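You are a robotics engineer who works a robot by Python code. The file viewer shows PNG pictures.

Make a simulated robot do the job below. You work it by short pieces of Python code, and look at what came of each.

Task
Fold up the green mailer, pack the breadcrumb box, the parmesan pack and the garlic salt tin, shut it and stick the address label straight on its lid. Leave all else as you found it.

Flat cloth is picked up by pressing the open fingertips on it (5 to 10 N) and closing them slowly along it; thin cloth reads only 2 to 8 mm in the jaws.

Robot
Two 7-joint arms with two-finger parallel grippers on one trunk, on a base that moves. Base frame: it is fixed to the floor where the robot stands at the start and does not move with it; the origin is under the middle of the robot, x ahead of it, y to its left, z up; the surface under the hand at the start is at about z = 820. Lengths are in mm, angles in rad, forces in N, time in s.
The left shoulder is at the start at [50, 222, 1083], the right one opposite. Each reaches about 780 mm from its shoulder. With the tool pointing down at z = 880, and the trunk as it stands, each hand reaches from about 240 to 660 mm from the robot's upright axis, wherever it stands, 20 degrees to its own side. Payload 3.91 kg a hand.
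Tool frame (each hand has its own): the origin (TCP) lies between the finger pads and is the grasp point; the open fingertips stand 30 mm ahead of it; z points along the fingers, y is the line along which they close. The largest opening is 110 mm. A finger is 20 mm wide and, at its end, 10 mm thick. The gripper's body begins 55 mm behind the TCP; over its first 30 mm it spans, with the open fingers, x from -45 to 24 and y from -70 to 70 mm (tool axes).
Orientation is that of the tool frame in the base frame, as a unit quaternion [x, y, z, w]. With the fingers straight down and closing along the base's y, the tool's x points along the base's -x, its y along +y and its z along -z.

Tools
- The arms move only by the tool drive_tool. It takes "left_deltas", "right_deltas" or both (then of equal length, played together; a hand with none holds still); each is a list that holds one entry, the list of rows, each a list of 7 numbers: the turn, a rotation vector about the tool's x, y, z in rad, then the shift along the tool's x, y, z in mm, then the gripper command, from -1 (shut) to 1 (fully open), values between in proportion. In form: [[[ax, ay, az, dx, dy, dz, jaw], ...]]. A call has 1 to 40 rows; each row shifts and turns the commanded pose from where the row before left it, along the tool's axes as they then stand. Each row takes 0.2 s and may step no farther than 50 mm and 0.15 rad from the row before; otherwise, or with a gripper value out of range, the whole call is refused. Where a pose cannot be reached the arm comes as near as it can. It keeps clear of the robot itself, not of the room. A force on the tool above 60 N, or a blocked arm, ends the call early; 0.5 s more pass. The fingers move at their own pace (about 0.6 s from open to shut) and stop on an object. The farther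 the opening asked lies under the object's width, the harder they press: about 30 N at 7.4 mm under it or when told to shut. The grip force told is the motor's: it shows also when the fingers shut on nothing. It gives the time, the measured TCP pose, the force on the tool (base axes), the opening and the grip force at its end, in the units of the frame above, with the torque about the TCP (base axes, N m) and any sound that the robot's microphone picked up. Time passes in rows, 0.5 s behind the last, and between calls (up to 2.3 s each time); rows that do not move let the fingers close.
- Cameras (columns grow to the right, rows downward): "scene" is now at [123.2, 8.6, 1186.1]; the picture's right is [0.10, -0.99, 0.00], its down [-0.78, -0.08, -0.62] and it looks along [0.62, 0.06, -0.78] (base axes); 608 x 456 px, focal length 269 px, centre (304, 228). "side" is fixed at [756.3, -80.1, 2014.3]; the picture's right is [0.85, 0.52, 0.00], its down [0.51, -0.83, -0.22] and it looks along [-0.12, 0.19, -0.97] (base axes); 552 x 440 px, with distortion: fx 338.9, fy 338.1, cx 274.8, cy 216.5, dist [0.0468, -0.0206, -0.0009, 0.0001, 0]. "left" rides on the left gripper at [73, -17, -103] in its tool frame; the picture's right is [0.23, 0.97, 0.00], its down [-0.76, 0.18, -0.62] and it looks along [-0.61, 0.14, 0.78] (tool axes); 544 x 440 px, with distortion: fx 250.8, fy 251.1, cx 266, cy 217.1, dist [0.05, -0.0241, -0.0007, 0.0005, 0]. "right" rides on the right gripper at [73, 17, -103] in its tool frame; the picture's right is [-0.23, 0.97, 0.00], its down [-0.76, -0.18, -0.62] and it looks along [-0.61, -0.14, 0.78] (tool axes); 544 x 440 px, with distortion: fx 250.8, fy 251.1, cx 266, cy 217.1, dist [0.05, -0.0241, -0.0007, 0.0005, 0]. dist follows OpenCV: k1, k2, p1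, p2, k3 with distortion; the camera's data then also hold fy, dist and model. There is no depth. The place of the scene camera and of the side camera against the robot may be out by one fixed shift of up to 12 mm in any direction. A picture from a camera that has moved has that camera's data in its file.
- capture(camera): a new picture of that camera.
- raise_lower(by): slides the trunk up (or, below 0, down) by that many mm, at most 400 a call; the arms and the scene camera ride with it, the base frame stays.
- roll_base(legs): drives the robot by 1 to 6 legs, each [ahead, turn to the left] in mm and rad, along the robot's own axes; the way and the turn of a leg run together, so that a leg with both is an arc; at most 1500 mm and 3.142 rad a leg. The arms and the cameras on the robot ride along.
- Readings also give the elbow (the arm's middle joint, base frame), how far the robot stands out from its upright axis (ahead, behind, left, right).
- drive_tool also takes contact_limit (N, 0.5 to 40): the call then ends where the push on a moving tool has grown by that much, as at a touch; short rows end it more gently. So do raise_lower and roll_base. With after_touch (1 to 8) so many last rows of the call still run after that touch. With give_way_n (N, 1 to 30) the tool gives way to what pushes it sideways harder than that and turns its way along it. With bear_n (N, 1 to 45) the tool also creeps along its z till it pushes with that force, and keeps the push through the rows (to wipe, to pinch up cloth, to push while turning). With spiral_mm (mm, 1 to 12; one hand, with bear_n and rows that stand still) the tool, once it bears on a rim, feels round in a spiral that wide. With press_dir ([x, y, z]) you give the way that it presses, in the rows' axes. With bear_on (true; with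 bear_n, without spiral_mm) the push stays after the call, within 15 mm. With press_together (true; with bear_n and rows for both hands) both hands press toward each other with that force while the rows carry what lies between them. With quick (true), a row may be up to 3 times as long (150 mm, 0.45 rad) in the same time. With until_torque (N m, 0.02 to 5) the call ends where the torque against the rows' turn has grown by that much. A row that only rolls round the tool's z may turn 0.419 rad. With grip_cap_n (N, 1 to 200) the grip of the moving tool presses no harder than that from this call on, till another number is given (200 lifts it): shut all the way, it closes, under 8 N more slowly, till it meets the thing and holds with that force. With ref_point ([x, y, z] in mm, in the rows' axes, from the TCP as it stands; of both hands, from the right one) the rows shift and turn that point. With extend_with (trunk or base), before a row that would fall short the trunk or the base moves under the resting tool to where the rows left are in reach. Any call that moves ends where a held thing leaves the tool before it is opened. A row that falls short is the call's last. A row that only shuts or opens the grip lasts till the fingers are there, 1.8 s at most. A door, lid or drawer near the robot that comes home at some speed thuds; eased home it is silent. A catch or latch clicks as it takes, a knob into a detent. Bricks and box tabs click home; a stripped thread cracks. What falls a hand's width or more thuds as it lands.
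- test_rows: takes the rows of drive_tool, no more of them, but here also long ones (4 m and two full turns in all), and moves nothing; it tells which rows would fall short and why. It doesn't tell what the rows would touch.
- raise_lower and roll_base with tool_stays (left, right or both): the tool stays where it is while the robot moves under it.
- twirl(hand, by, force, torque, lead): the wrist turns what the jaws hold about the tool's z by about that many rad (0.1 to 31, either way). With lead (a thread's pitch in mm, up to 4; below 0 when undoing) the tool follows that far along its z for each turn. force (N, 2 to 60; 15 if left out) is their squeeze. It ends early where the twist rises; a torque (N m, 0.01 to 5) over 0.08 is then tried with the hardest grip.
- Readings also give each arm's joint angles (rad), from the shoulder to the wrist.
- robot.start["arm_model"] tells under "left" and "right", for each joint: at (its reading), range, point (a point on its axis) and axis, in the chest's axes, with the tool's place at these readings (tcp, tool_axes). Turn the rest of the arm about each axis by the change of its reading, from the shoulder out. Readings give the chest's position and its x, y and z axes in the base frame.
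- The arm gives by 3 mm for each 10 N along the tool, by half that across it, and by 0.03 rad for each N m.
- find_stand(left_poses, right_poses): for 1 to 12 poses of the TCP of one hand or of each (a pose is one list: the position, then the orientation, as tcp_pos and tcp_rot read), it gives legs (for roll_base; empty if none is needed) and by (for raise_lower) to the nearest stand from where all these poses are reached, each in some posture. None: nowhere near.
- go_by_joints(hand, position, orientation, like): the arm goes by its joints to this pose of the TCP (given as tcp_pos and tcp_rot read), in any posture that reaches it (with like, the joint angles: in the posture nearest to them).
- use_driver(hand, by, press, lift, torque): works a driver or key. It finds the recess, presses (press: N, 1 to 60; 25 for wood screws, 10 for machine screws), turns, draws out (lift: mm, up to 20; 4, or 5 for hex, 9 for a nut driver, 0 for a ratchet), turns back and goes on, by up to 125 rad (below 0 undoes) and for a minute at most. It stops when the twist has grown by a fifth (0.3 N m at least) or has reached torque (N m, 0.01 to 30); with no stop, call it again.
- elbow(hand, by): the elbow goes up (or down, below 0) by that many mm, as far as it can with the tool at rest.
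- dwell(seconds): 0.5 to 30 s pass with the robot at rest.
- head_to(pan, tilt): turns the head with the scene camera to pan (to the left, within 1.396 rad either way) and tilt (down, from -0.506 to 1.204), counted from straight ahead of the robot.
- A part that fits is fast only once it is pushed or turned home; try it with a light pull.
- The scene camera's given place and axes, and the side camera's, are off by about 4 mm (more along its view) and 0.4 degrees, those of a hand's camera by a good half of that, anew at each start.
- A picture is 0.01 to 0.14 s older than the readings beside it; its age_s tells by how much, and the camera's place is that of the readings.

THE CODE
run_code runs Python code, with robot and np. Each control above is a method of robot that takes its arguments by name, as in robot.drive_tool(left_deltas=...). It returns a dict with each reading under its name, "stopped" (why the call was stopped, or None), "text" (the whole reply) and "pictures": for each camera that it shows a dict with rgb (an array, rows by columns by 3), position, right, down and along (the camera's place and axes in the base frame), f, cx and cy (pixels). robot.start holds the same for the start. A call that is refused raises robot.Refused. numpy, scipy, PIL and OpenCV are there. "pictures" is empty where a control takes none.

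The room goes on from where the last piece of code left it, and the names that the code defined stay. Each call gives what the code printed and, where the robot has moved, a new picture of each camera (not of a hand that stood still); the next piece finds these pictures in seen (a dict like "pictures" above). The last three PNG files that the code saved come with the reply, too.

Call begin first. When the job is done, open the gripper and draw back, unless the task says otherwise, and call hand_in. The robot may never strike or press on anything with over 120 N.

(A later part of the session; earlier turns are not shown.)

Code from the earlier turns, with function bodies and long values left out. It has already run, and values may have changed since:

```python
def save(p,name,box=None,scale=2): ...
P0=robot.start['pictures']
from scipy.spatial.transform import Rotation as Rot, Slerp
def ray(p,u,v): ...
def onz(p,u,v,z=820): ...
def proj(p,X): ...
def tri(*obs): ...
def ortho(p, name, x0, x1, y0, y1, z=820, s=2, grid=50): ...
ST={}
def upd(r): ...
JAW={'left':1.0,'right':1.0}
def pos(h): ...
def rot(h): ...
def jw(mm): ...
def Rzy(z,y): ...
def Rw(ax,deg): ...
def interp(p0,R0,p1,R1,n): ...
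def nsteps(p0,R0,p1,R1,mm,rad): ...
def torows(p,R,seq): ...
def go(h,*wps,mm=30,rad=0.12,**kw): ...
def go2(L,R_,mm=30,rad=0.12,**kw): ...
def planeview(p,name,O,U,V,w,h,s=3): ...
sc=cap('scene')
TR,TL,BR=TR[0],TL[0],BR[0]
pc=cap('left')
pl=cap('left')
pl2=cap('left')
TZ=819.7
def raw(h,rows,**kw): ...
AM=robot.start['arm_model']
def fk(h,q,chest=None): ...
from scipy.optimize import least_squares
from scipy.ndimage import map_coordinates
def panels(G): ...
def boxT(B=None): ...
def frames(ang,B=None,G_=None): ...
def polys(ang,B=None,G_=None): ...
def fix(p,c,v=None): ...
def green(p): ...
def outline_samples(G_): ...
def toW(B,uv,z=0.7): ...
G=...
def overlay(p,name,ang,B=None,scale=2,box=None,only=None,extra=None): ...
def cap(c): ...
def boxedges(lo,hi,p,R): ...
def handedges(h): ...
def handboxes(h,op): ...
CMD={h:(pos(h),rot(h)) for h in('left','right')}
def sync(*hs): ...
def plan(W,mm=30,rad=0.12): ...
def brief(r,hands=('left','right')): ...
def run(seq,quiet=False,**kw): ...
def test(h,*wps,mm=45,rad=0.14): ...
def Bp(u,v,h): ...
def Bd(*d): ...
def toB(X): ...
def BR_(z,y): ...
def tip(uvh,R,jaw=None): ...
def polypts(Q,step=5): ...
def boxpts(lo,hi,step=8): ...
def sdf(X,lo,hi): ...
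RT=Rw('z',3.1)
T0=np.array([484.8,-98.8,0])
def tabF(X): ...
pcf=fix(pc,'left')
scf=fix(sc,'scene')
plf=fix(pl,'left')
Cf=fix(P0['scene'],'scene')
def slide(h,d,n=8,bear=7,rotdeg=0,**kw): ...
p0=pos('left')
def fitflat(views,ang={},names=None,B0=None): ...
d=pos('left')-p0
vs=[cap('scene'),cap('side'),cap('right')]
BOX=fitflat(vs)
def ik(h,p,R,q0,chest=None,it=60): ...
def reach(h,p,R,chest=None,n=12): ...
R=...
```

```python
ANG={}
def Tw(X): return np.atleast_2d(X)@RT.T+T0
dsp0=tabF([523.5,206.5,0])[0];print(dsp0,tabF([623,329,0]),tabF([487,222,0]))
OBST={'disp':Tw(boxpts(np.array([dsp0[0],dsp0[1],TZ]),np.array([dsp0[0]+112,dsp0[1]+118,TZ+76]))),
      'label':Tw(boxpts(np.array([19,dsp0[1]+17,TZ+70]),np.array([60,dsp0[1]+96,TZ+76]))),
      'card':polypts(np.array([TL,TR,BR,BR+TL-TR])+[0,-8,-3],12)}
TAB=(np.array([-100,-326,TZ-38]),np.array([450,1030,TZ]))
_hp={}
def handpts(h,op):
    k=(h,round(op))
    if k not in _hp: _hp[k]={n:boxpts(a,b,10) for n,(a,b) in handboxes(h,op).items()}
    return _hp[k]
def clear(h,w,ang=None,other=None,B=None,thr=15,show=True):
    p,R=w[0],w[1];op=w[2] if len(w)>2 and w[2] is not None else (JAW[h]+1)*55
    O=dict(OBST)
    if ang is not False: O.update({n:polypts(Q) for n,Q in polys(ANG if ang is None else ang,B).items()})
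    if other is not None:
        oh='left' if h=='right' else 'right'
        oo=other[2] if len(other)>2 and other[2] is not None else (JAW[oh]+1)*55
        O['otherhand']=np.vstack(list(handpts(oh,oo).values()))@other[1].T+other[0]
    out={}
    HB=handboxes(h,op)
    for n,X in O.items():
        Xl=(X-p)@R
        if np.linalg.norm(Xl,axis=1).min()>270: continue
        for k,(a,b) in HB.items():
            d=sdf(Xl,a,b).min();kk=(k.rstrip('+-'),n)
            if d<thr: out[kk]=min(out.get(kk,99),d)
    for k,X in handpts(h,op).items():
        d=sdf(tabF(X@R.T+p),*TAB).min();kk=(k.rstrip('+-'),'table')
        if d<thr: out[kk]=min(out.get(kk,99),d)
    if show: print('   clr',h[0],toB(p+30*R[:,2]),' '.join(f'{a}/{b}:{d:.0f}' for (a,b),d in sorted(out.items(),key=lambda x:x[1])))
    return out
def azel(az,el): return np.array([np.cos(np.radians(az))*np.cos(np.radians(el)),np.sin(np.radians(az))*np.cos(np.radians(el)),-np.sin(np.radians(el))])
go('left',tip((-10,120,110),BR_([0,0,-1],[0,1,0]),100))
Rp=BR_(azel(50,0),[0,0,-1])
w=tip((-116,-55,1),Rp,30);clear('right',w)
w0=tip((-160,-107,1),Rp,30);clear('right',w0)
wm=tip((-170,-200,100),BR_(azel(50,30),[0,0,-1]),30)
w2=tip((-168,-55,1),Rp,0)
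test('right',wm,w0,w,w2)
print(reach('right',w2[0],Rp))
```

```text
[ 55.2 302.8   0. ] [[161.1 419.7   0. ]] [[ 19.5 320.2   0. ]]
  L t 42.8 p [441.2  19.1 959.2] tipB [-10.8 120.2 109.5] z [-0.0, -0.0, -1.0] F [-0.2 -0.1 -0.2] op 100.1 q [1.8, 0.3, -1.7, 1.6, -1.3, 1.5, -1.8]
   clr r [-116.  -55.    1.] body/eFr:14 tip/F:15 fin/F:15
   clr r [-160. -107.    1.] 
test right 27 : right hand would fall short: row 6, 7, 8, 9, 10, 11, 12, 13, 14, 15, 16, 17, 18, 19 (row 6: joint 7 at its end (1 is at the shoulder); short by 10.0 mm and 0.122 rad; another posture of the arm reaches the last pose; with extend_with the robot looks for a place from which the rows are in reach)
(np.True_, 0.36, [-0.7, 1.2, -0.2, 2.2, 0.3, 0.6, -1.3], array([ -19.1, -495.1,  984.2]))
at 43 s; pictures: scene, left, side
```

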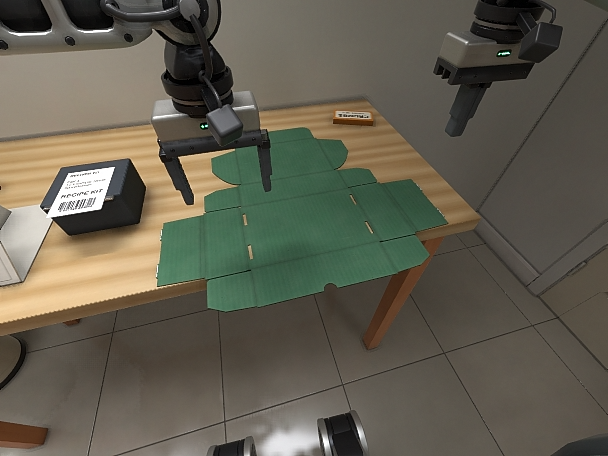

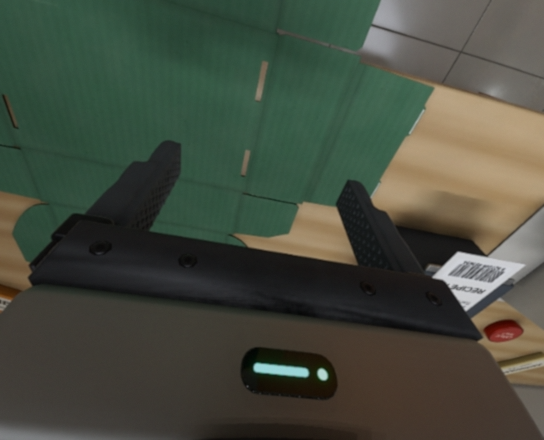

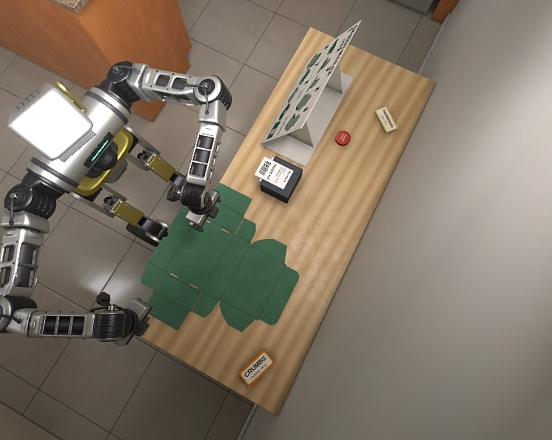

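```python
def swingpath(R0,R1,p0,p1,k):
    z0,z1=R0[:,2],R1[:,2];ax=np.cross(z0,z1);s=np.linalg.norm(ax);a=np.arctan2(s,z0@z1)
    rv=ax/s*a if s>1e-6 else np.zeros(3)
    Rs=Rot.from_rotvec(rv).as_matrix()@R0;M=Rs.T@R1;roll=np.arctan2(M[1,0],M[0,0])+2*np.pi*k
    n=max(1,int(np.ceil(max(np.hypot(a,roll)/0.14,np.linalg.norm(p1-p0)/40))))
    return [(p0+(p1-p0)*t,Rot.from_rotvec(rv*t).as_matrix()@R0@Rot.from_rotvec([0,0,roll*t]).as_matrix()) for t in np.arange(1,n+1)/n],roll
def swing(h,w,do=True,k=None,check=True):
    p0,R0=CMD[h];best=None
    _,r0=swingpath(R0,w[1],p0,np.array(w[0],float),0)
    for kk in ([0,-int(np.sign(r0)) or 1] if k is None else [k]):
        path,roll=swingpath(R0,w[1],p0,np.array(w[0],float),kk)
        st=int(np.ceil(len(path)/39));sub=path[st-1::st]+([path[-1]] if len(path)%st else [])
        t=robot.test_rows(**{h+'_deltas':[torows(p0,R0,[(a,b,JAW[h]) for a,b in sub])]})['text']
        if 'every row' in t: best=path;break
        print('  swing',h,kk,round(roll,2),t[:230])
    if best is None: raise RuntimeError('no swing')
    j=JAW[h] if len(w)<3 or w[2] is None else jw(w[2])
    if check:
        oh='left' if h=='right' else 'right';m={}
        for a,b in best[2::3]+[best[-1]]:
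            for kx,d in clear(h,(a,b,(j+1)*55),other=(pos(oh),rot(oh)),show=False,thr=20).items(): m[kx]=min(m.get(kx,99),round(d))
        if m: print('  near:',m)
        if m and min(m.values())<4: raise RuntimeError('too near')
    if do: return run({h:[(a,b,j) for a,b in best]})
swing('right',(np.array([380,-330,960.]),BR_(azel(60,35),[0,0,-1]),30))
test('right',wm,w0,w,w2)
```

```text
swing right 0 -2.68 right hand would fall short: row 4, 5, 6, 7, 8, 9, 10, 11, 12, 13, 14, 15, 16, 17, 18, 19, 20, 21 (row 4: joint 7 at its end (1 is at the shoulder); short by 3.0 mm and 0.087 rad; another posture of the arm reaches the last pose; 
  R t 48.5 p [ 377.8 -329.7  959.8] tipB [ -80.9 -203.1  123. ] z [0.37, 0.73, -0.57] F [0.  0.  0.3] op 29.9 q [1.4, 1.7, -1.4, 2.0, -0.7, 1.0, 0.4]
test right 11 : every row is in reach
at 49 s; pictures: scene, right, side
```

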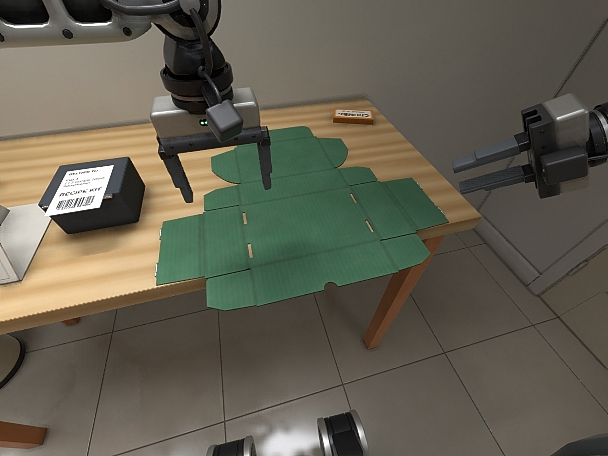

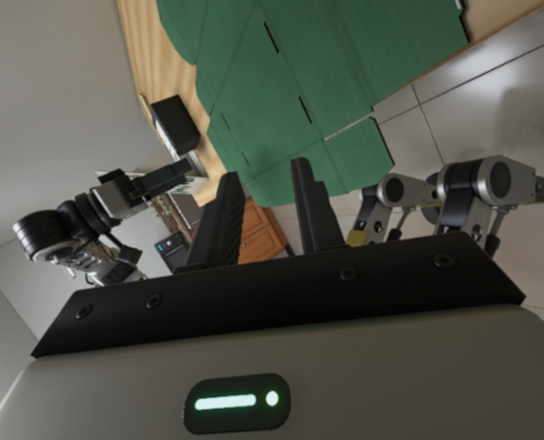

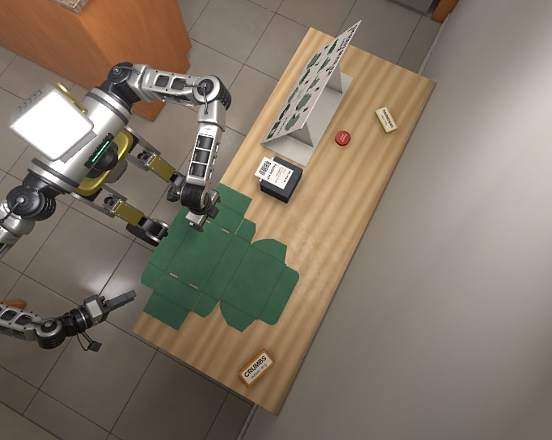

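```python
r=go('right',wm,tip((-172,-115,20),Rp,36),tip((-160,-107,1),Rp,36))
r=go('right',tip((-116,-55,1),Rp,36),mm=15)
overlay(cap('right'),'a.png',{})
```

```text
R t 51.5 p [ 284.7 -238.9  819.9] tipB [-161.8 -105.7    0.3] z [0.6, 0.8, 0.0] F [ 0.  -0.2  0.3] op 36.0 q [1.4, 1.5, -2.6, 2.0, 0.9, 1.0, -1.7]
  R t 53.0 p [ 325.8 -187.1  820.3] tipB [-117.9  -56.3    0.7] z [0.6, 0.8, 0.0] F [-0.1 -1.2  0.4] op 36.0 q [1.0, 1.3, -2.1, 2.1, 1.0, 0.8, -1.8]
at 53 s; pictures: scene, right, side, a.png
```

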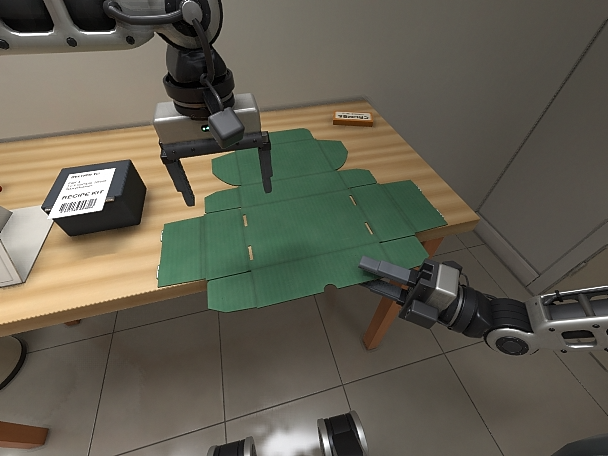

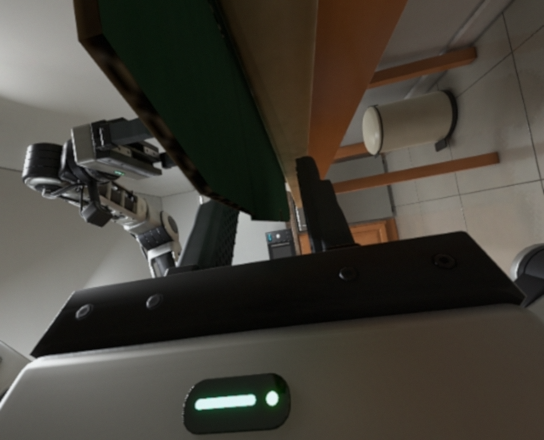

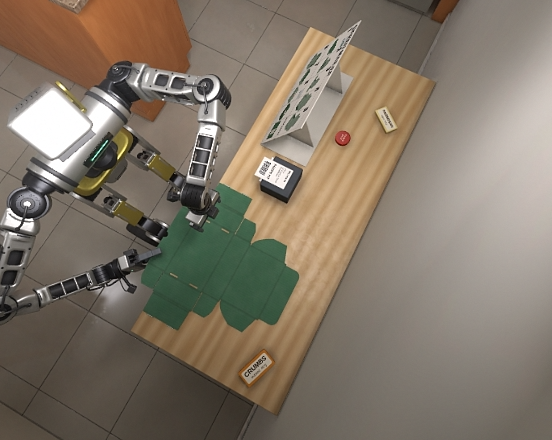

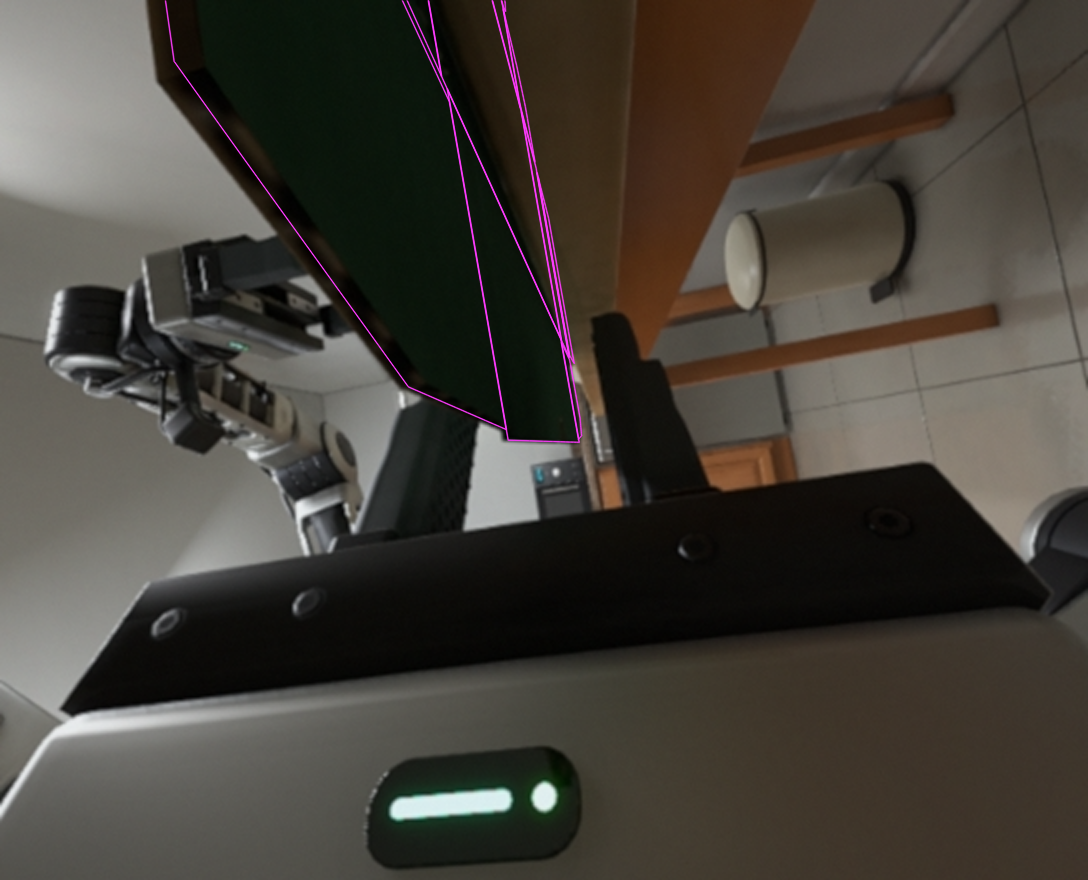

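```python
def grip(h,mm,n=3,**kw): return go(h,*[(None,None,mm)]*n,**kw)
r=grip('right',0,grip_cap_n=12);print(ST['right_finger_force'])
r=go('right',tip((-166,-55,1.2),Rp),mm=6)
r=grip('right',36)
BOX['x']-=50;BOX['y']-=2.7
vs=[cap('scene'),cap('side'),cap('left')]
BOX=fitflat(vs)
overlay(vs[0],'a.png',{},scale=3,box=(140,90,480,380))
print(tabF([BOX['x'],BOX['y'],0]))
```

```text
R t 55.6 p [ 326.6 -186.3  819.9] tipB [-117.1  -55.5    0.3] z [0.6, 0.8, 0.0] F [0.4 0.6 0.1] op 2.7 q [1.0, 1.3, -2.1, 2.1, 1.0, 0.8, -1.8]
11.9
  R t 57.8 p [ 277.3 -189.3  821.2] tipB [-166.4  -55.8    1.6] z [0.6, 0.8, 0.0] F [0.8 0.1 0.4] op 2.7 q [0.9, 1.4, -2.1, 2.2, 1.0, 0.8, -1.9]
  R t 58.8 p [ 277.2 -189.4  821. ] tipB [-166.5  -55.9    1.4] z [0.6, 0.8, 0.0] F [0.3 0.2 0. ] op 35.8 q [0.9, 1.4, -2.1, 2.2, 1.0, 0.8, -1.9]
190 0.13164750077089582 {'x': 408.12717846322806, 'y': -102.01227581281508, 'th': 3.000440389800141}
[[-76.7   0.9   0. ]]
at 59 s; pictures: scene, right, side, a.png
```

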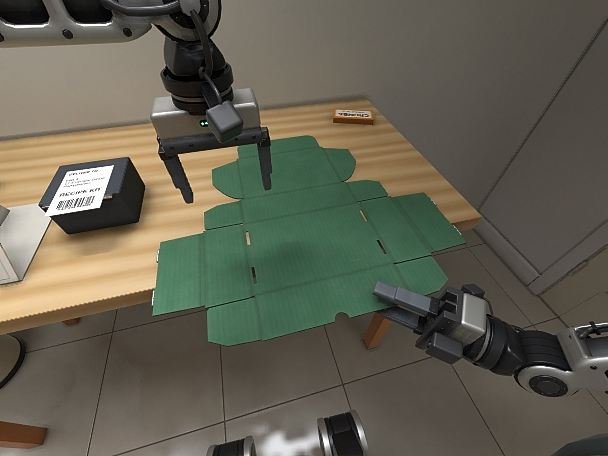

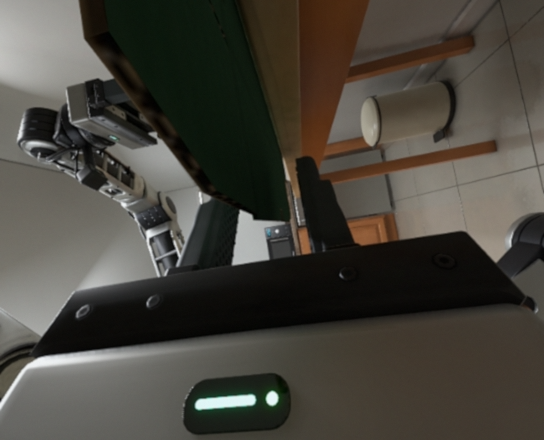

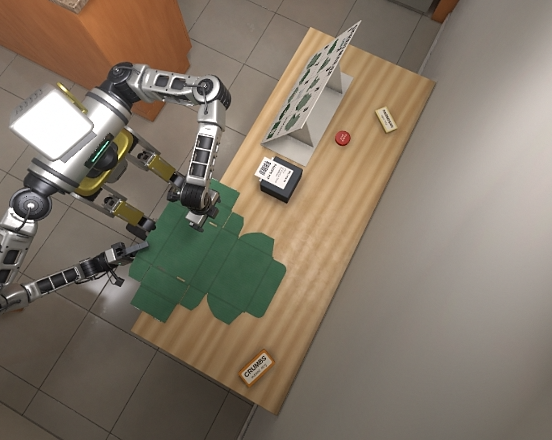

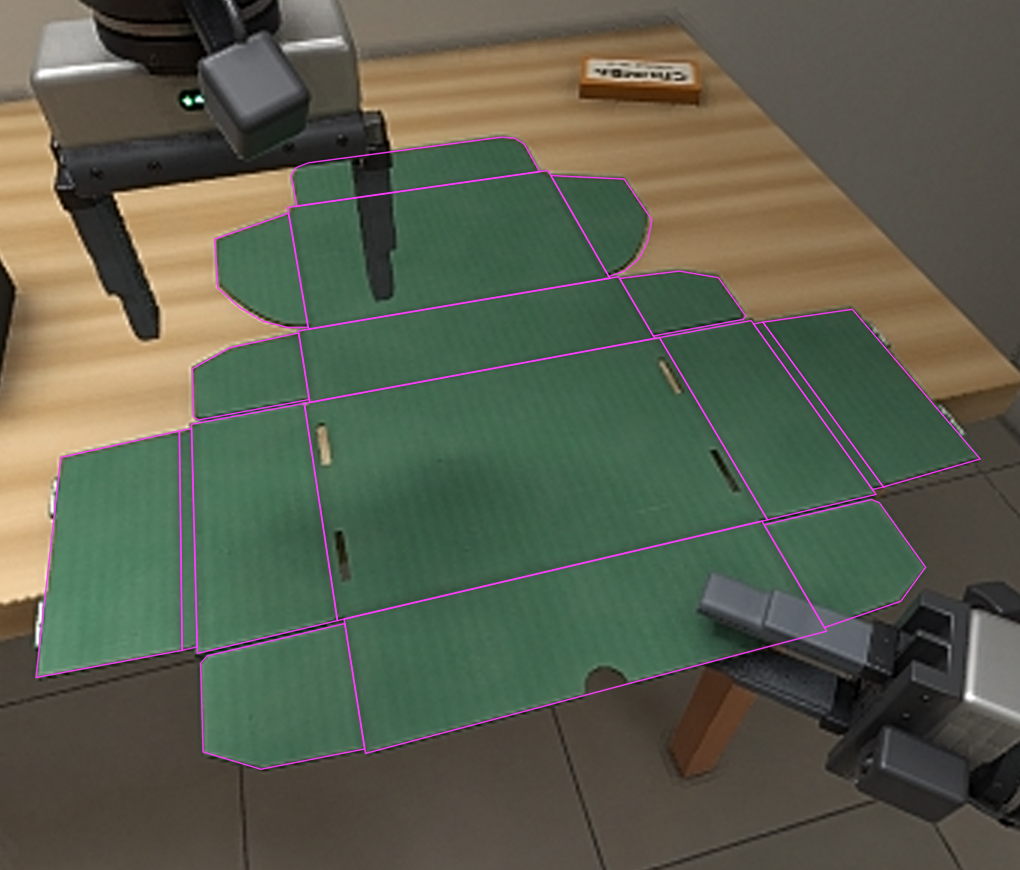

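```python
r=go('right',tip((-160,-107,1),Rp,36),tip((-185,-140,10),Rp,36),tip((-185,-200,110),BR_(azel(60,20),[0,0,-1]),0))
RH=BR_(azel(-55,42),[0,0,-1]);print('holder cam',RH[:,0])
RH2=BR_(azel(-55,42),[0,0,1]);print('holder cam',RH2[:,0])
for RR in(RH,RH2):
    wh=tip((-2,88,14),RR,0)
    print(reach('left',wh[0],RR))
    for b in(110,120,130): clear('left',wh,{'B':b},thr=25)
Rb=BR_(azel(90,20),[1,0,0]);print('cam',Rb[:,0])
if Rb[2,0]<0: Rb=BR_(azel(90,20),[-1,0,0])
def arcB(phi,r=112,v=-95,off=13):
    a=np.radians(phi);return (75+r*np.cos(a)+off*np.sin(a),v,1.5+r*np.sin(a)-off*np.cos(a))
for phi in(20,35,50,70,90,110,130):
    w=tip(arcB(phi),Rb,0);clear('right',w,{'B':phi},thr=12);print(reach('right',w[0],Rb,n=4))
```

```text
R t 61.3 p [ 218.  -338.1  941.1] tipB [-188.2 -201.4  111. ] z [0.42, 0.84, -0.35] F [-0.1  0.7  0.8] op 7.4 q [0.6, 2.3, -1.5, 2.2, 0.2, 1.0, -0.8]
   off target right [-3.1 -1.6  1.1] deg 0.4
holder cam [-0.8 -0.6 -0. ]
holder cam [0.8 0.6 0. ]
(np.True_, 0.28, [1.2, 0.7, -1.6, 2.2, -2.5, 0.9, -0.7], array([271.4, 401.5, 995.1]))
   clr l [-2. 88. 14.] tip/base:6 tip/table:7 body/wl:15 tip/ol:17 fin/base:19 fin/ol:19 fin/table:20
   clr l [-2. 88. 14.] body/wl:-5 tip/base:6 tip/table:7 wrist/wl:12 tip/ol:17 body/lid:18 fin/base:19 fin/ol:19 fin/table:20
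   clr l [-2. 88. 14.] body/wl:-20 wrist/wl:-5 body/lid:2 tip/base:6 tip/table:7 tip/ol:17 fin/base:19 fin/ol:19 fin/table:20 fin/wl:23
(np.True_, 0.28, [0.9, 0.7, -1.3, 2.2, -2.5, 1.0, 2.2], array([242.4, 393.2, 932.8]))
   clr l [-2. 88. 14.] tip/base:6 tip/table:7 tip/ol:17 fin/base:19 fin/ol:19 fin/table:20
   clr l [-2. 88. 14.] tip/base:6 tip/table:7 body/wl:8 wrist/wl:12 tip/ol:17 body/lid:18 fin/base:19 fin/ol:19 fin/table:20
   clr l [-2. 88. 14.] body/wl:-13 wrist/wl:-5 body/lid:2 tip/base:6 tip/table:7 tip/ol:17 fin/base:19 fin/ol:19 fin/table:20 fin/wl:23
cam [-0.   0.3  0.9]
   clr r [184.7 -95.   27.6] fin/wr:-7 tip/wr:-4 tip/lid:-4 fin/lid:9 body/wr:9
(np.False_, -0.07, [1.2, 0.4, -1.0, 0.3, -0.9, 1.7, -1.8], array([ 312.5, -330.1,  994.1]))
   clr r [174.2 -95.   55.1] fin/wr:-7 tip/wr:-4 tip/lid:-3 body/wr:3 fin/lid:9
(np.False_, -0.01, [1.4, 0.4, -2.5, 0.2, -2.6, -1.7, 1.2], array([ 326.7, -313.4, 1022.7]))
   clr r [157.  -95.   78.9] fin/wr:-7 tip/wr:-4 tip/lid:-3 body/wr:3 fin/lid:9
(np.True_, 0.44, [1.3, 0.6, -1.4, 0.6, -0.5, 1.6, -1.7], array([ 296.3, -376.5, 1019.6]))
   clr r [125.5 -95.  102.3] fin/wr:-7 tip/wr:-1 tip/lid:-1 body/wr:4 fin/lid:9
(np.True_, 0.56, [1.3, 0.8, -1.3, 1.0, -0.5, 1.4, -1.6], array([ 263.2, -421.7, 1026.8]))
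   clr r [ 88.  -95.  113.5] fin/wr:-2 tip/wr:3 tip/lid:3 body/wr:3 fin/lid:9
(np.True_, 0.66, [1.3, 1.0, -1.3, 1.2, -0.5, 1.4, -1.6], array([ 229.4, -453.7, 1031.3]))
   clr r [ 48.9 -95.  111.2] fin/wr:-1 tip/lid:1 tip/wr:2 body/wr:3 fin/lid:10
(np.True_, 0.73, [1.2, 1.1, -1.3, 1.4, -0.5, 1.3, -1.6], array([ 195.7, -476.8, 1034.2]))
   clr r [ 13.  -95.   95.7] tip/lid:0 fin/wr:2 tip/wr:2 body/wr:5
(np.True_, 0.8, [1.1, 1.2, -1.3, 1.6, -0.5, 1.2, -1.6], array([ 166.1, -491.9, 1035.7]))
at 61 s; pictures: scene, right, side
```

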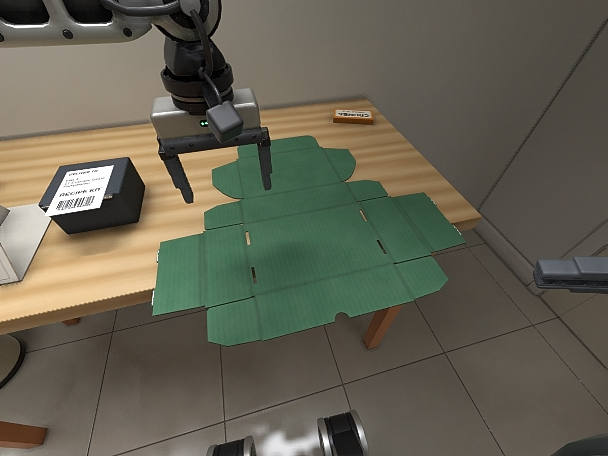

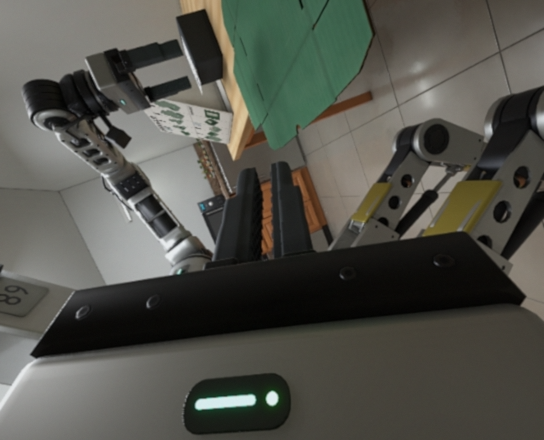

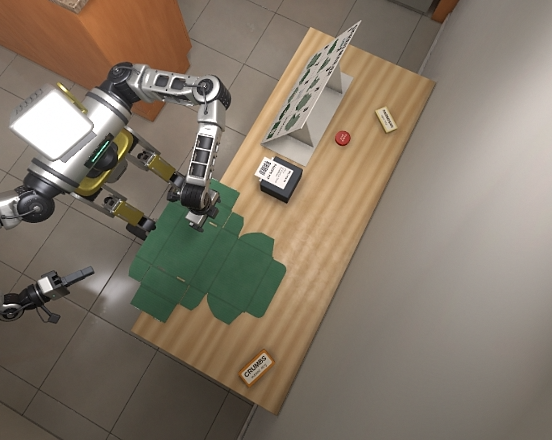

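```python
go2([(pos('left')+[-40,0,70],None,0)],[(np.array([400,-400,1000.]),None,0)],grip_cap_n=200)
r=upd(robot.raise_lower(by=-70));brief(r);sync()
RH=BR_(azel(-40,35),[0,0,-1]);print('holder cam',RH[:,0])
wh=tip((-3,70,14),RH,0);print(reach('left',wh[0],RH))
for b in(110,120,130): clear('left',wh,{'B':b},thr=25)
ws=tip((-62,40,14),RH,0);print(reach('left',ws[0],RH));clear('left',ws,thr=25)
w=tip(arcB(20),Rb,0);print(reach('right',w[0],Rb))
swing('left',tip((-30,90,110),RH,0))
swing('right',tip((175,-200,70),Rb,0))
```

```text
L t 63.2 p [ 400.7   19.5 1028. ] tipB [ -1.1 121.6 178.3] z [-0.0, -0.0, -1.0] F [-0.1  0.5  0.7] op 0.0 q [2.0, 0.3, -1.6, 1.6, -1.2, 1.6, -1.8]
  R t 63.2 p [ 399.5 -401.2  999.3] tipB [ -10.3 -273.9  169.2] z [0.42, 0.84, -0.35] F [0.1 0.6 0.7] op 0.0 q [0.4, 1.8, -0.7, 1.6, -0.1, 1.1, -0.1]
  L t 64.6 p [401.1  20.4 956.1] tipB [ -0.7 122.5 106.4] z [-0.0, -0.0, -1.0] F [ 0.3  0.3 -0.3] op 0.0 q [2.0, 0.3, -1.7, 1.6, -1.2, 1.6, -1.8]
  R t 64.6 p [ 398.1 -402.1  930.9] tipB [ -11.6 -274.8  100.9] z [0.43, 0.84, -0.34] F [0.9 0.7 0.5] op 0.0 q [0.4, 1.8, -0.7, 1.6, -0.1, 1.1, -0.2]
holder cam [-0.6 -0.8 -0. ]
(np.True_, 0.15, [1.5, 0.5, -1.7, 2.4, -2.7, 1.2, -0.2], array([313.7, 358.7, 981.4]))
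   clr l [-3. 70. 14.] tip/base:5 tip/table:6 fin/base:16 fin/table:17 body/eFl:18 body/ol:18 body/F:18 body/sl:23 body/base:23
   clr l [-3. 70. 14.] tip/base:5 tip/table:6 body/wl:15 fin/base:16 fin/table:17 body/eFl:18 body/ol:18 body/F:18 body/sl:23 body/base:23
   clr l [-3. 70. 14.] body/wl:-5 tip/base:5 tip/table:6 body/lid:6 wrist/wl:15 fin/base:16 fin/table:17 body/eFl:18 body/ol:18 body/F:18 body/sl:23 body/base:23
code14:20: RuntimeWarning: divide by zero encountered in scalar divide
  q=np.clip(q+dq*min(1,0.3/np.abs(dq).max()),lo,hi)
(np.True_, 0.08, [1.6, 0.3, -1.8, 2.4, -2.7, 1.4, 0.1], array([ 340.7,  290.6, 1009. ]))
   clr l [-62.  40.  14.] tip/base:5 tip/F:6 fin/F:16 fin/base:16 body/eFl:18 body/F:18
(np.False_, -0.01, [1.4, 0.3, -0.5, 0.1, -1.4, 1.8, -1.8], array([ 334.9, -304. ,  977.5]))
  L t 66.9 p [353.7  -1.2 948.7] tipB [-30.2  87.9 111.7] z [0.66, -0.49, -0.58] F [-1.1  0.4  0.2] op 0.0 q [2.0, 0.6, -1.7, 2.5, -2.3, 1.2, -0.1]
   off target left [-0.1 -2.3  1.8] deg 0.5
  swing right 0 -1.76 right hand would fall short: row 13, 14 (row 13: the arm is stretched; short by 15.0 mm and 0.122 rad; no clear posture reaches the last pose from here; it does with the base 100.0 mm ahead and 0.0 to the left; it does with the to
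  swing right 1 4.53 right hand would fall short: row 25, 26, 27, 28, 29, 30, 31, 32, 33 (row 25: joint 3, 7 at its end (1 is at the shoulder); short by 7.0 mm and 0.14 rad; no clear posture reaches the last pose from here; it does with the base 100.0
Traceback (most recent call last):
  File "code20", line 10, in <module>
    swing('right',tip((175,-200,70),Rb,0))
    ~~~~~^^^^^^^^^^^^^^^^^^^^^^^^^^^^^^^^^
  File "code16", line 17, in swing
    if best is None: raise RuntimeError('no swing')
                     ^^^^^^^^^^^^^^^^^^^^^^^^^^^^^^
RuntimeError: no swing
at 67 s; pictures: scene, right, left, side
```

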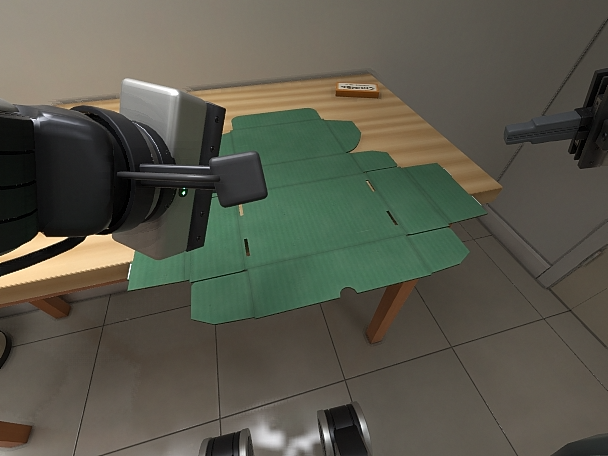

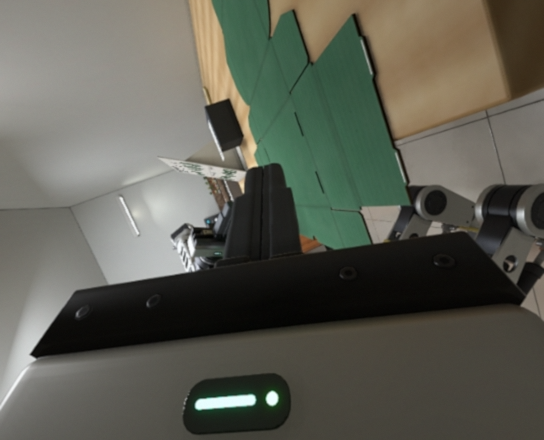

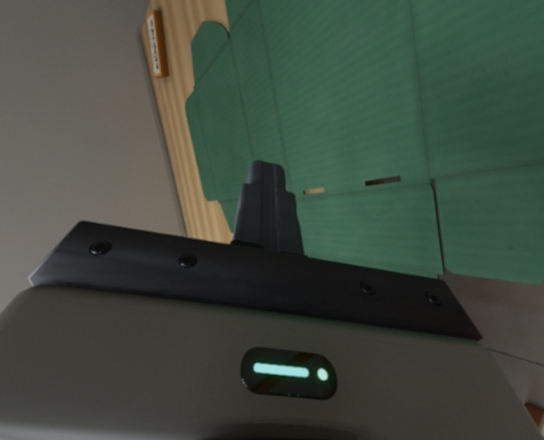

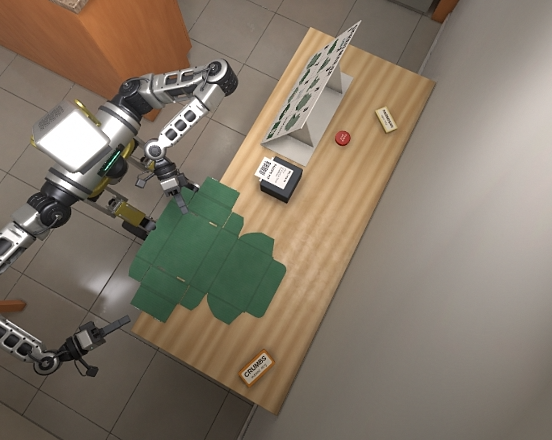

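```python
r=upd(robot.roll_base(legs=[[0,0.33]]));brief(r);sync();print(ST['robot x, y, heading'],ST['chest position'],ST['chest axes'])
upd(robot.head_to(pan=-0.55,tilt=0.7))
w=tip(arcB(20),Rb,0);print(reach('right',w[0],Rb))
swing('right',tip((175,-200,70),Rb,0))
vs=[cap('scene'),cap('side'),cap('right')]
print(fitflat(vs[:1]),fitflat(vs[1:2]))
```

```text
L t 68.5 p [336.3 113.9 949.3] tipB [-37.6 210.6 112.2] z [0.78, -0.25, -0.58] F [-0.6 -0.1 -0.4] op 0.0 q [2.0, 0.6, -1.7, 2.5, -2.3, 1.2, -0.1]
  R t 68.5 p [ 506.2 -251.9  929.7] tipB [  95.6 -127.2   99.7] z [0.13, 0.93, -0.34] F [-0.3  0.  -0.4] op 0.0 q [0.4, 1.8, -0.7, 1.6, -0.1, 1.1, -0.2]
[-3.2, -0.3, 0.325] [0.8, -0.4, 1012.0] [[0.9472, 0.3207, 0.0001], [-0.3207, 0.9472, 0.0], [-0.0001, 0.0, 1.0]]
(np.True_, 0.59, [1.5, 1.2, -1.8, 1.0, -0.2, 1.4, -1.8], array([ 330. , -405.6,  997.8]))
  R t 72.4 p [ 593.2 -321.3  899.5] tipB [ 173.2 -200.5   69.6] z [-0.05, 0.94, -0.34] F [0.2 0.6 0.6] op 0.0 q [1.1, 1.1, -0.5, 0.5, -1.0, 2.0, -1.6]
93 0.14945965606423528 {'x': 407.53949555683886, 'y': -101.99069611419893, 'th': 3.0316077737419715}
93 0.044514889325669826 {'x': 407.871272077292, 'y': -102.535198395917, 'th': 3.0155800763146727}
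{'x': 407.53949555683886, 'y': -101.99069611419893, 'th': 3.0316077737419715} {'x': 407.871272077292, 'y': -102.535198395917, 'th': 3.0155800763146727}
at 72 s; pictures: scene, right, left, side
```

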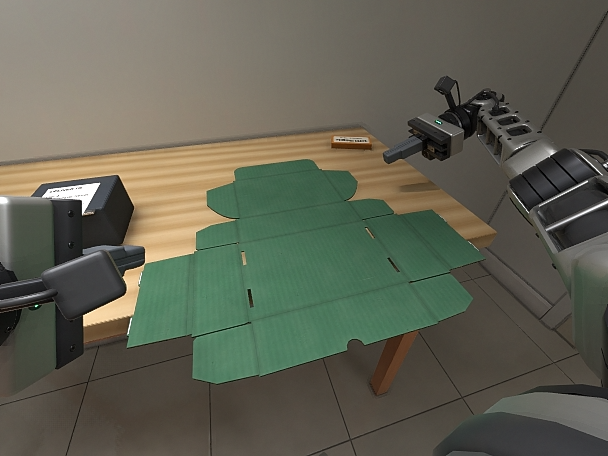

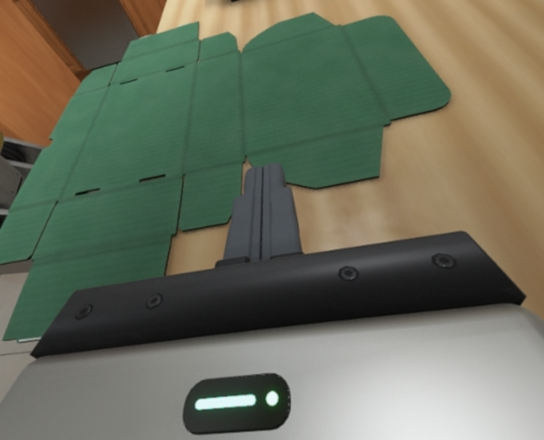

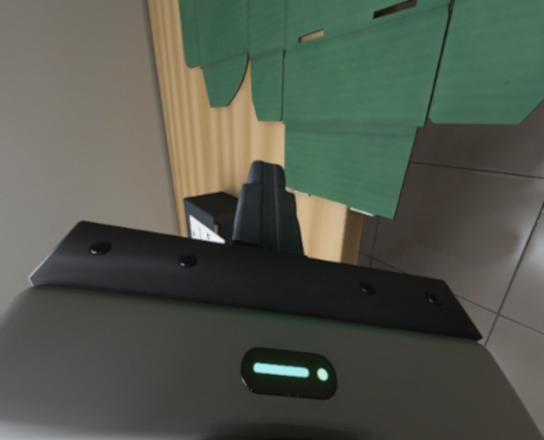

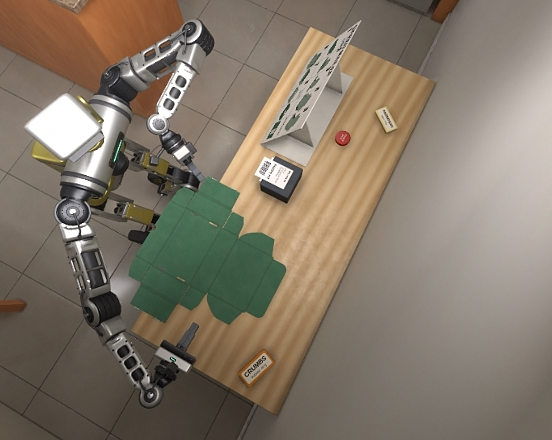

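```python
RH=BR_(azel(-42,38),[0,0,-1])
r=go('left',tip((-60,40,50),RH,0),tip((-60,40,18),RH,0))
r=go('left',tip((-58,40,-2),RH,0),mm=2,contact_limit=10)
def shots(ang=None,B=None,cams=('scene','right'),box={'scene':(130,40,520,380)},sc_={'scene':2.6,'side':4}):
    out={}
    for c,n in zip(cams,'abc'):
        out[c]=cap(c);overlay(out[c],n+'.png',ang,B,scale=sc_.get(c,2),box=box.get(c,(100,160,340,380) if c=='side' else None))
    return out
```

```text
L t 74.4 p [328.8 -49.8 855.7] tipB [-58.9  40.5  17.5] z [0.61, -0.5, -0.62] F [ 0.9  0.4 -0.5] op 0.0 q [1.7, 0.1, -1.8, 2.2, -2.5, 1.1, -0.1]
  L t 76.8 p [329.3 -50.6 839.2] tipB [-58.5  39.7   1. ] z [0.61, -0.5, -0.62] F [-1.7  1.5  2. ] op 0.0 q [1.7, 0.0, -1.8, 2.2, -2.6, 1.1, -0.0]
   off target left [-0.4 -0.4  3. ] deg 0.2
at 77 s; pictures: scene, left, side
```

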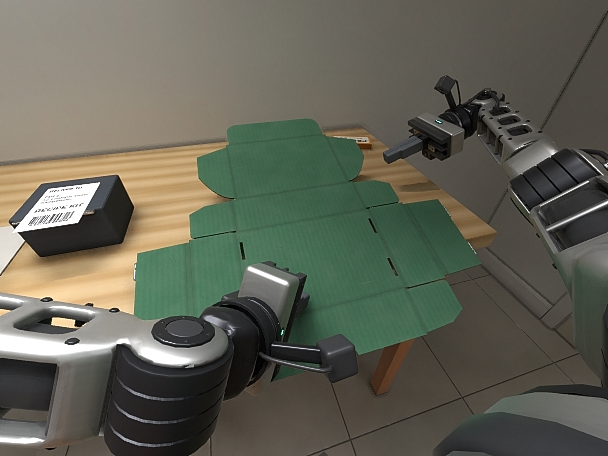

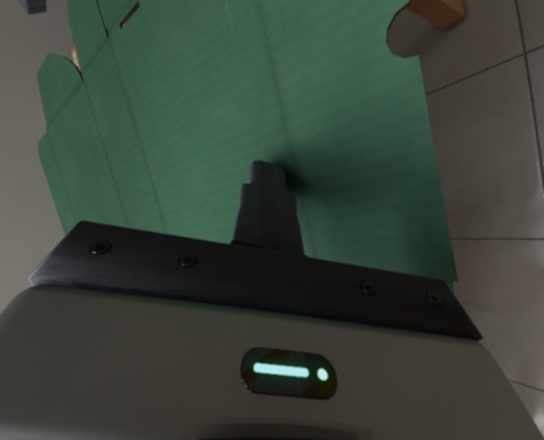

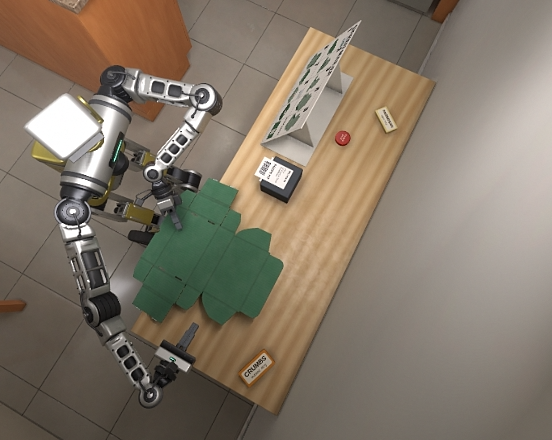

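```python
def boxT(B=None):
    B=B or BOX
    T=np.eye(4);T[:3,:3]=Rw('z',B['th']);T[:3,3]=[B['x'],B['y'],TZ+1.2+B.get('dz',0)]
    if B.get('tilt'):
        Ti=np.eye(4);Ri=Rw('y',-B['tilt']);p=np.array([B.get('piv',-23),0,0.]);Ti[:3,:3]=Ri;Ti[:3,3]=p-Ri@p;T=T@Ti
    return T
def vert(n,i,ang,B=None): return polys(ang,B)[n][i]
def fitpts(obs,free,ang=None,B=None,prior=None):
    # obs: (picture, panel, vertex index or (u,v) flat coords, px, py)
    ang=dict(ANG if ang is None else ang);B=dict(B or BOX)
    def un(x):
        a=dict(ang);b=dict(B)
        for k,v in zip(free,x): (b if k in('x','y','th','tilt','dz') else a)[k]=float(v)
        return a,b
    x0=np.array([(B if k in('x','y','th','tilt','dz') else ang).get(k,0.) for k in free],float)
    def res(x):
        a,b=un(x);P,Ts=frames(a,b);out=[]
        for p,n,i,u,v in obs:
            f=P[n][3][i] if isinstance(i,int) else i
            out+=list(proj(p,(Ts[n]@[f[0],f[1],0,1])[:3])[0]-[u,v])
        return np.r_[out,(x-x0)*0.01]
    s=least_squares(res,x0+0.01,loss='soft_l1');a,b=un(s.x)
    print('fit',{k:round(float(v),1) for k,v in zip(free,s.x)},'res',np.round(s.fun[:2*len(obs)],1).tolist());return a,b
v=shots({'B':-3},dict(BOX,tilt=15),cams=('scene','right','side'))
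```

```text
at 77 s; pictures: a.png, b.png, c.png
```

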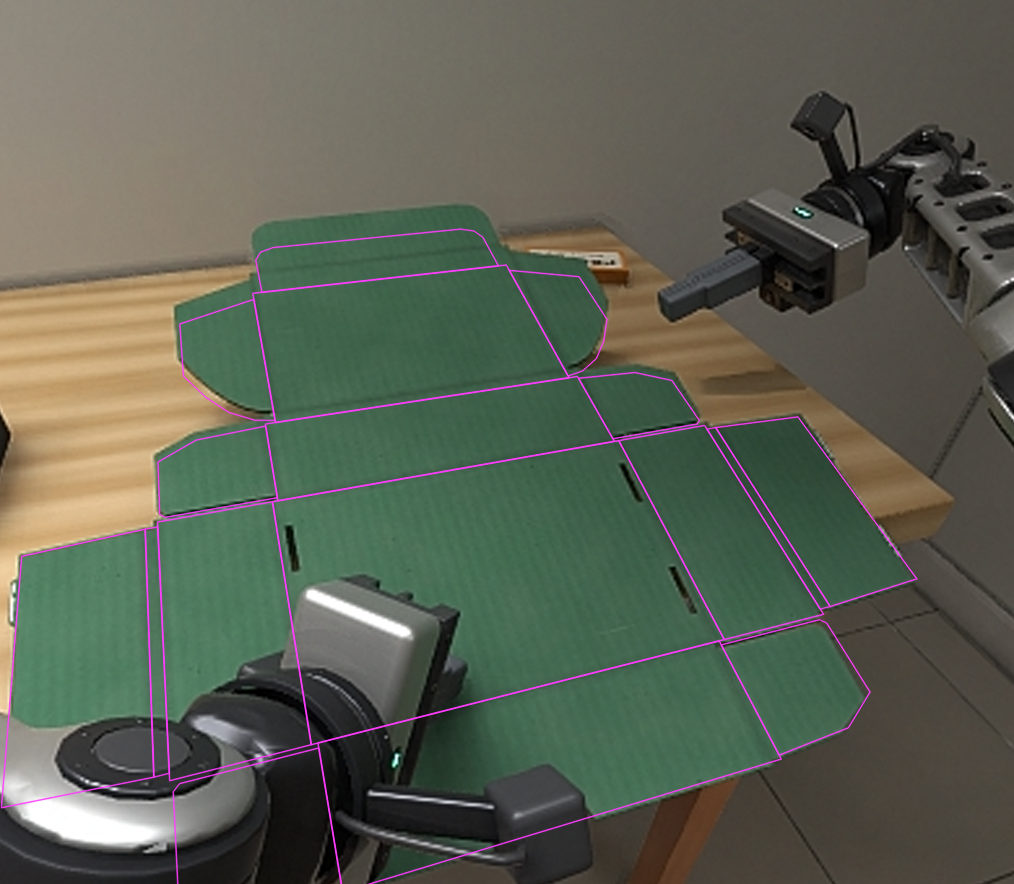

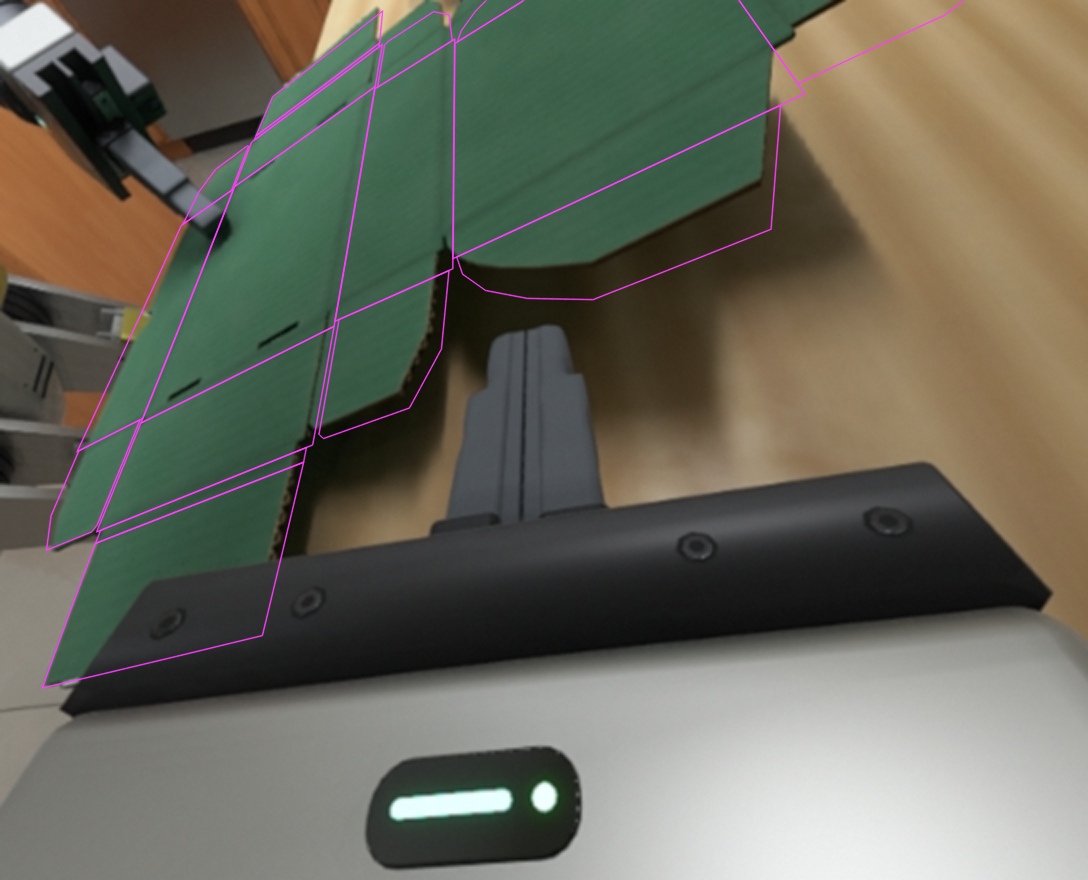

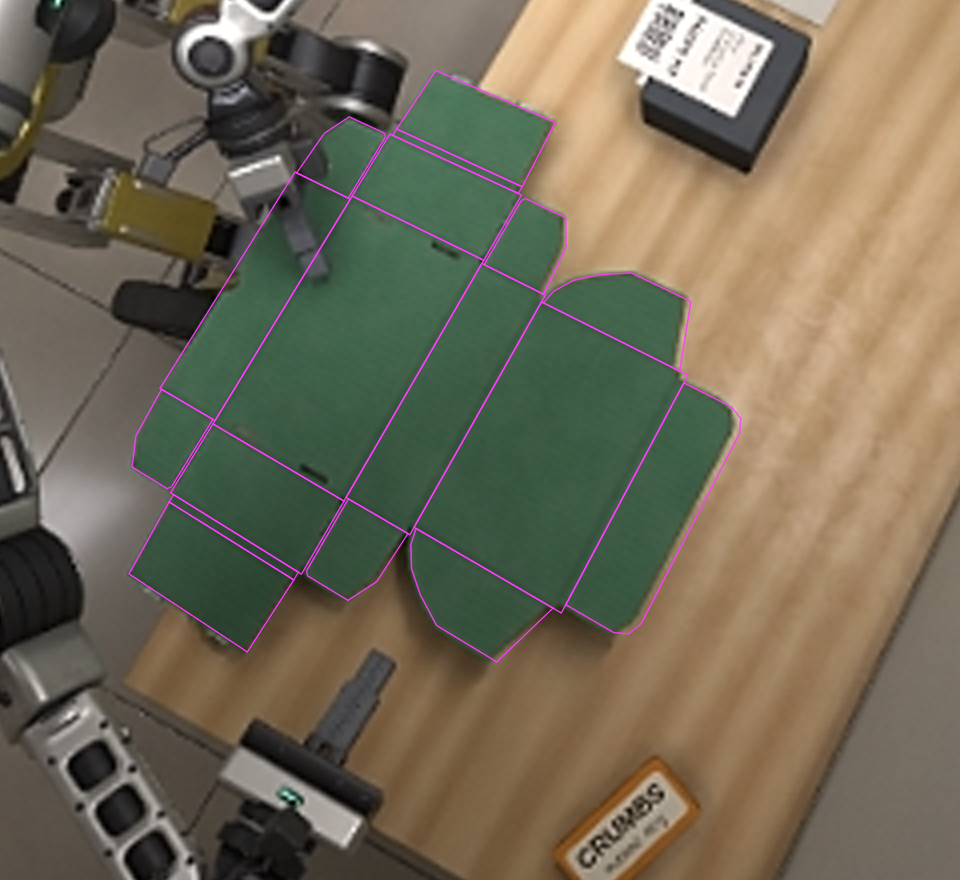

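```python
r=go('left',tip((-57,40,-5),RH,0),mm=1.5)
Bt=dict(BOX,tilt=19)
w1=tip((176,-190,25),Rb,0);w2=tip((176,-93,25),Rb,0)
clear('right',w1,{},B=Bt);clear('right',w2,{},B=Bt)
r=go('right',w1,mm=15)
v=shots({},Bt)
```

```text
L t 77.7 p [329.5 -51.  834.9] tipB [-58.3  39.3  -3.3] z [0.61, -0.49, -0.62] F [-0.9  1.4  2.3] op 0.0 q [1.7, 0.0, -1.9, 2.2, -2.6, 1.1, -0.0]
   clr r [ 176. -190.   25.] body/table:12
   clr r [176. -93.  25.] body/wr:1 body/eBr:2 fin/wr:9 body/table:12
  R t 79.0 p [ 594.6 -309.9  853.3] tipB [ 175.2 -189.2   23.4] z [-0.05, 0.94, -0.34] F [-0.8  0.8  0.6] op 0.0 q [1.0, 1.0, -0.5, 0.5, -1.0, 1.9, -1.7]
at 79 s; pictures: scene, right, side, a.png, b.png
```

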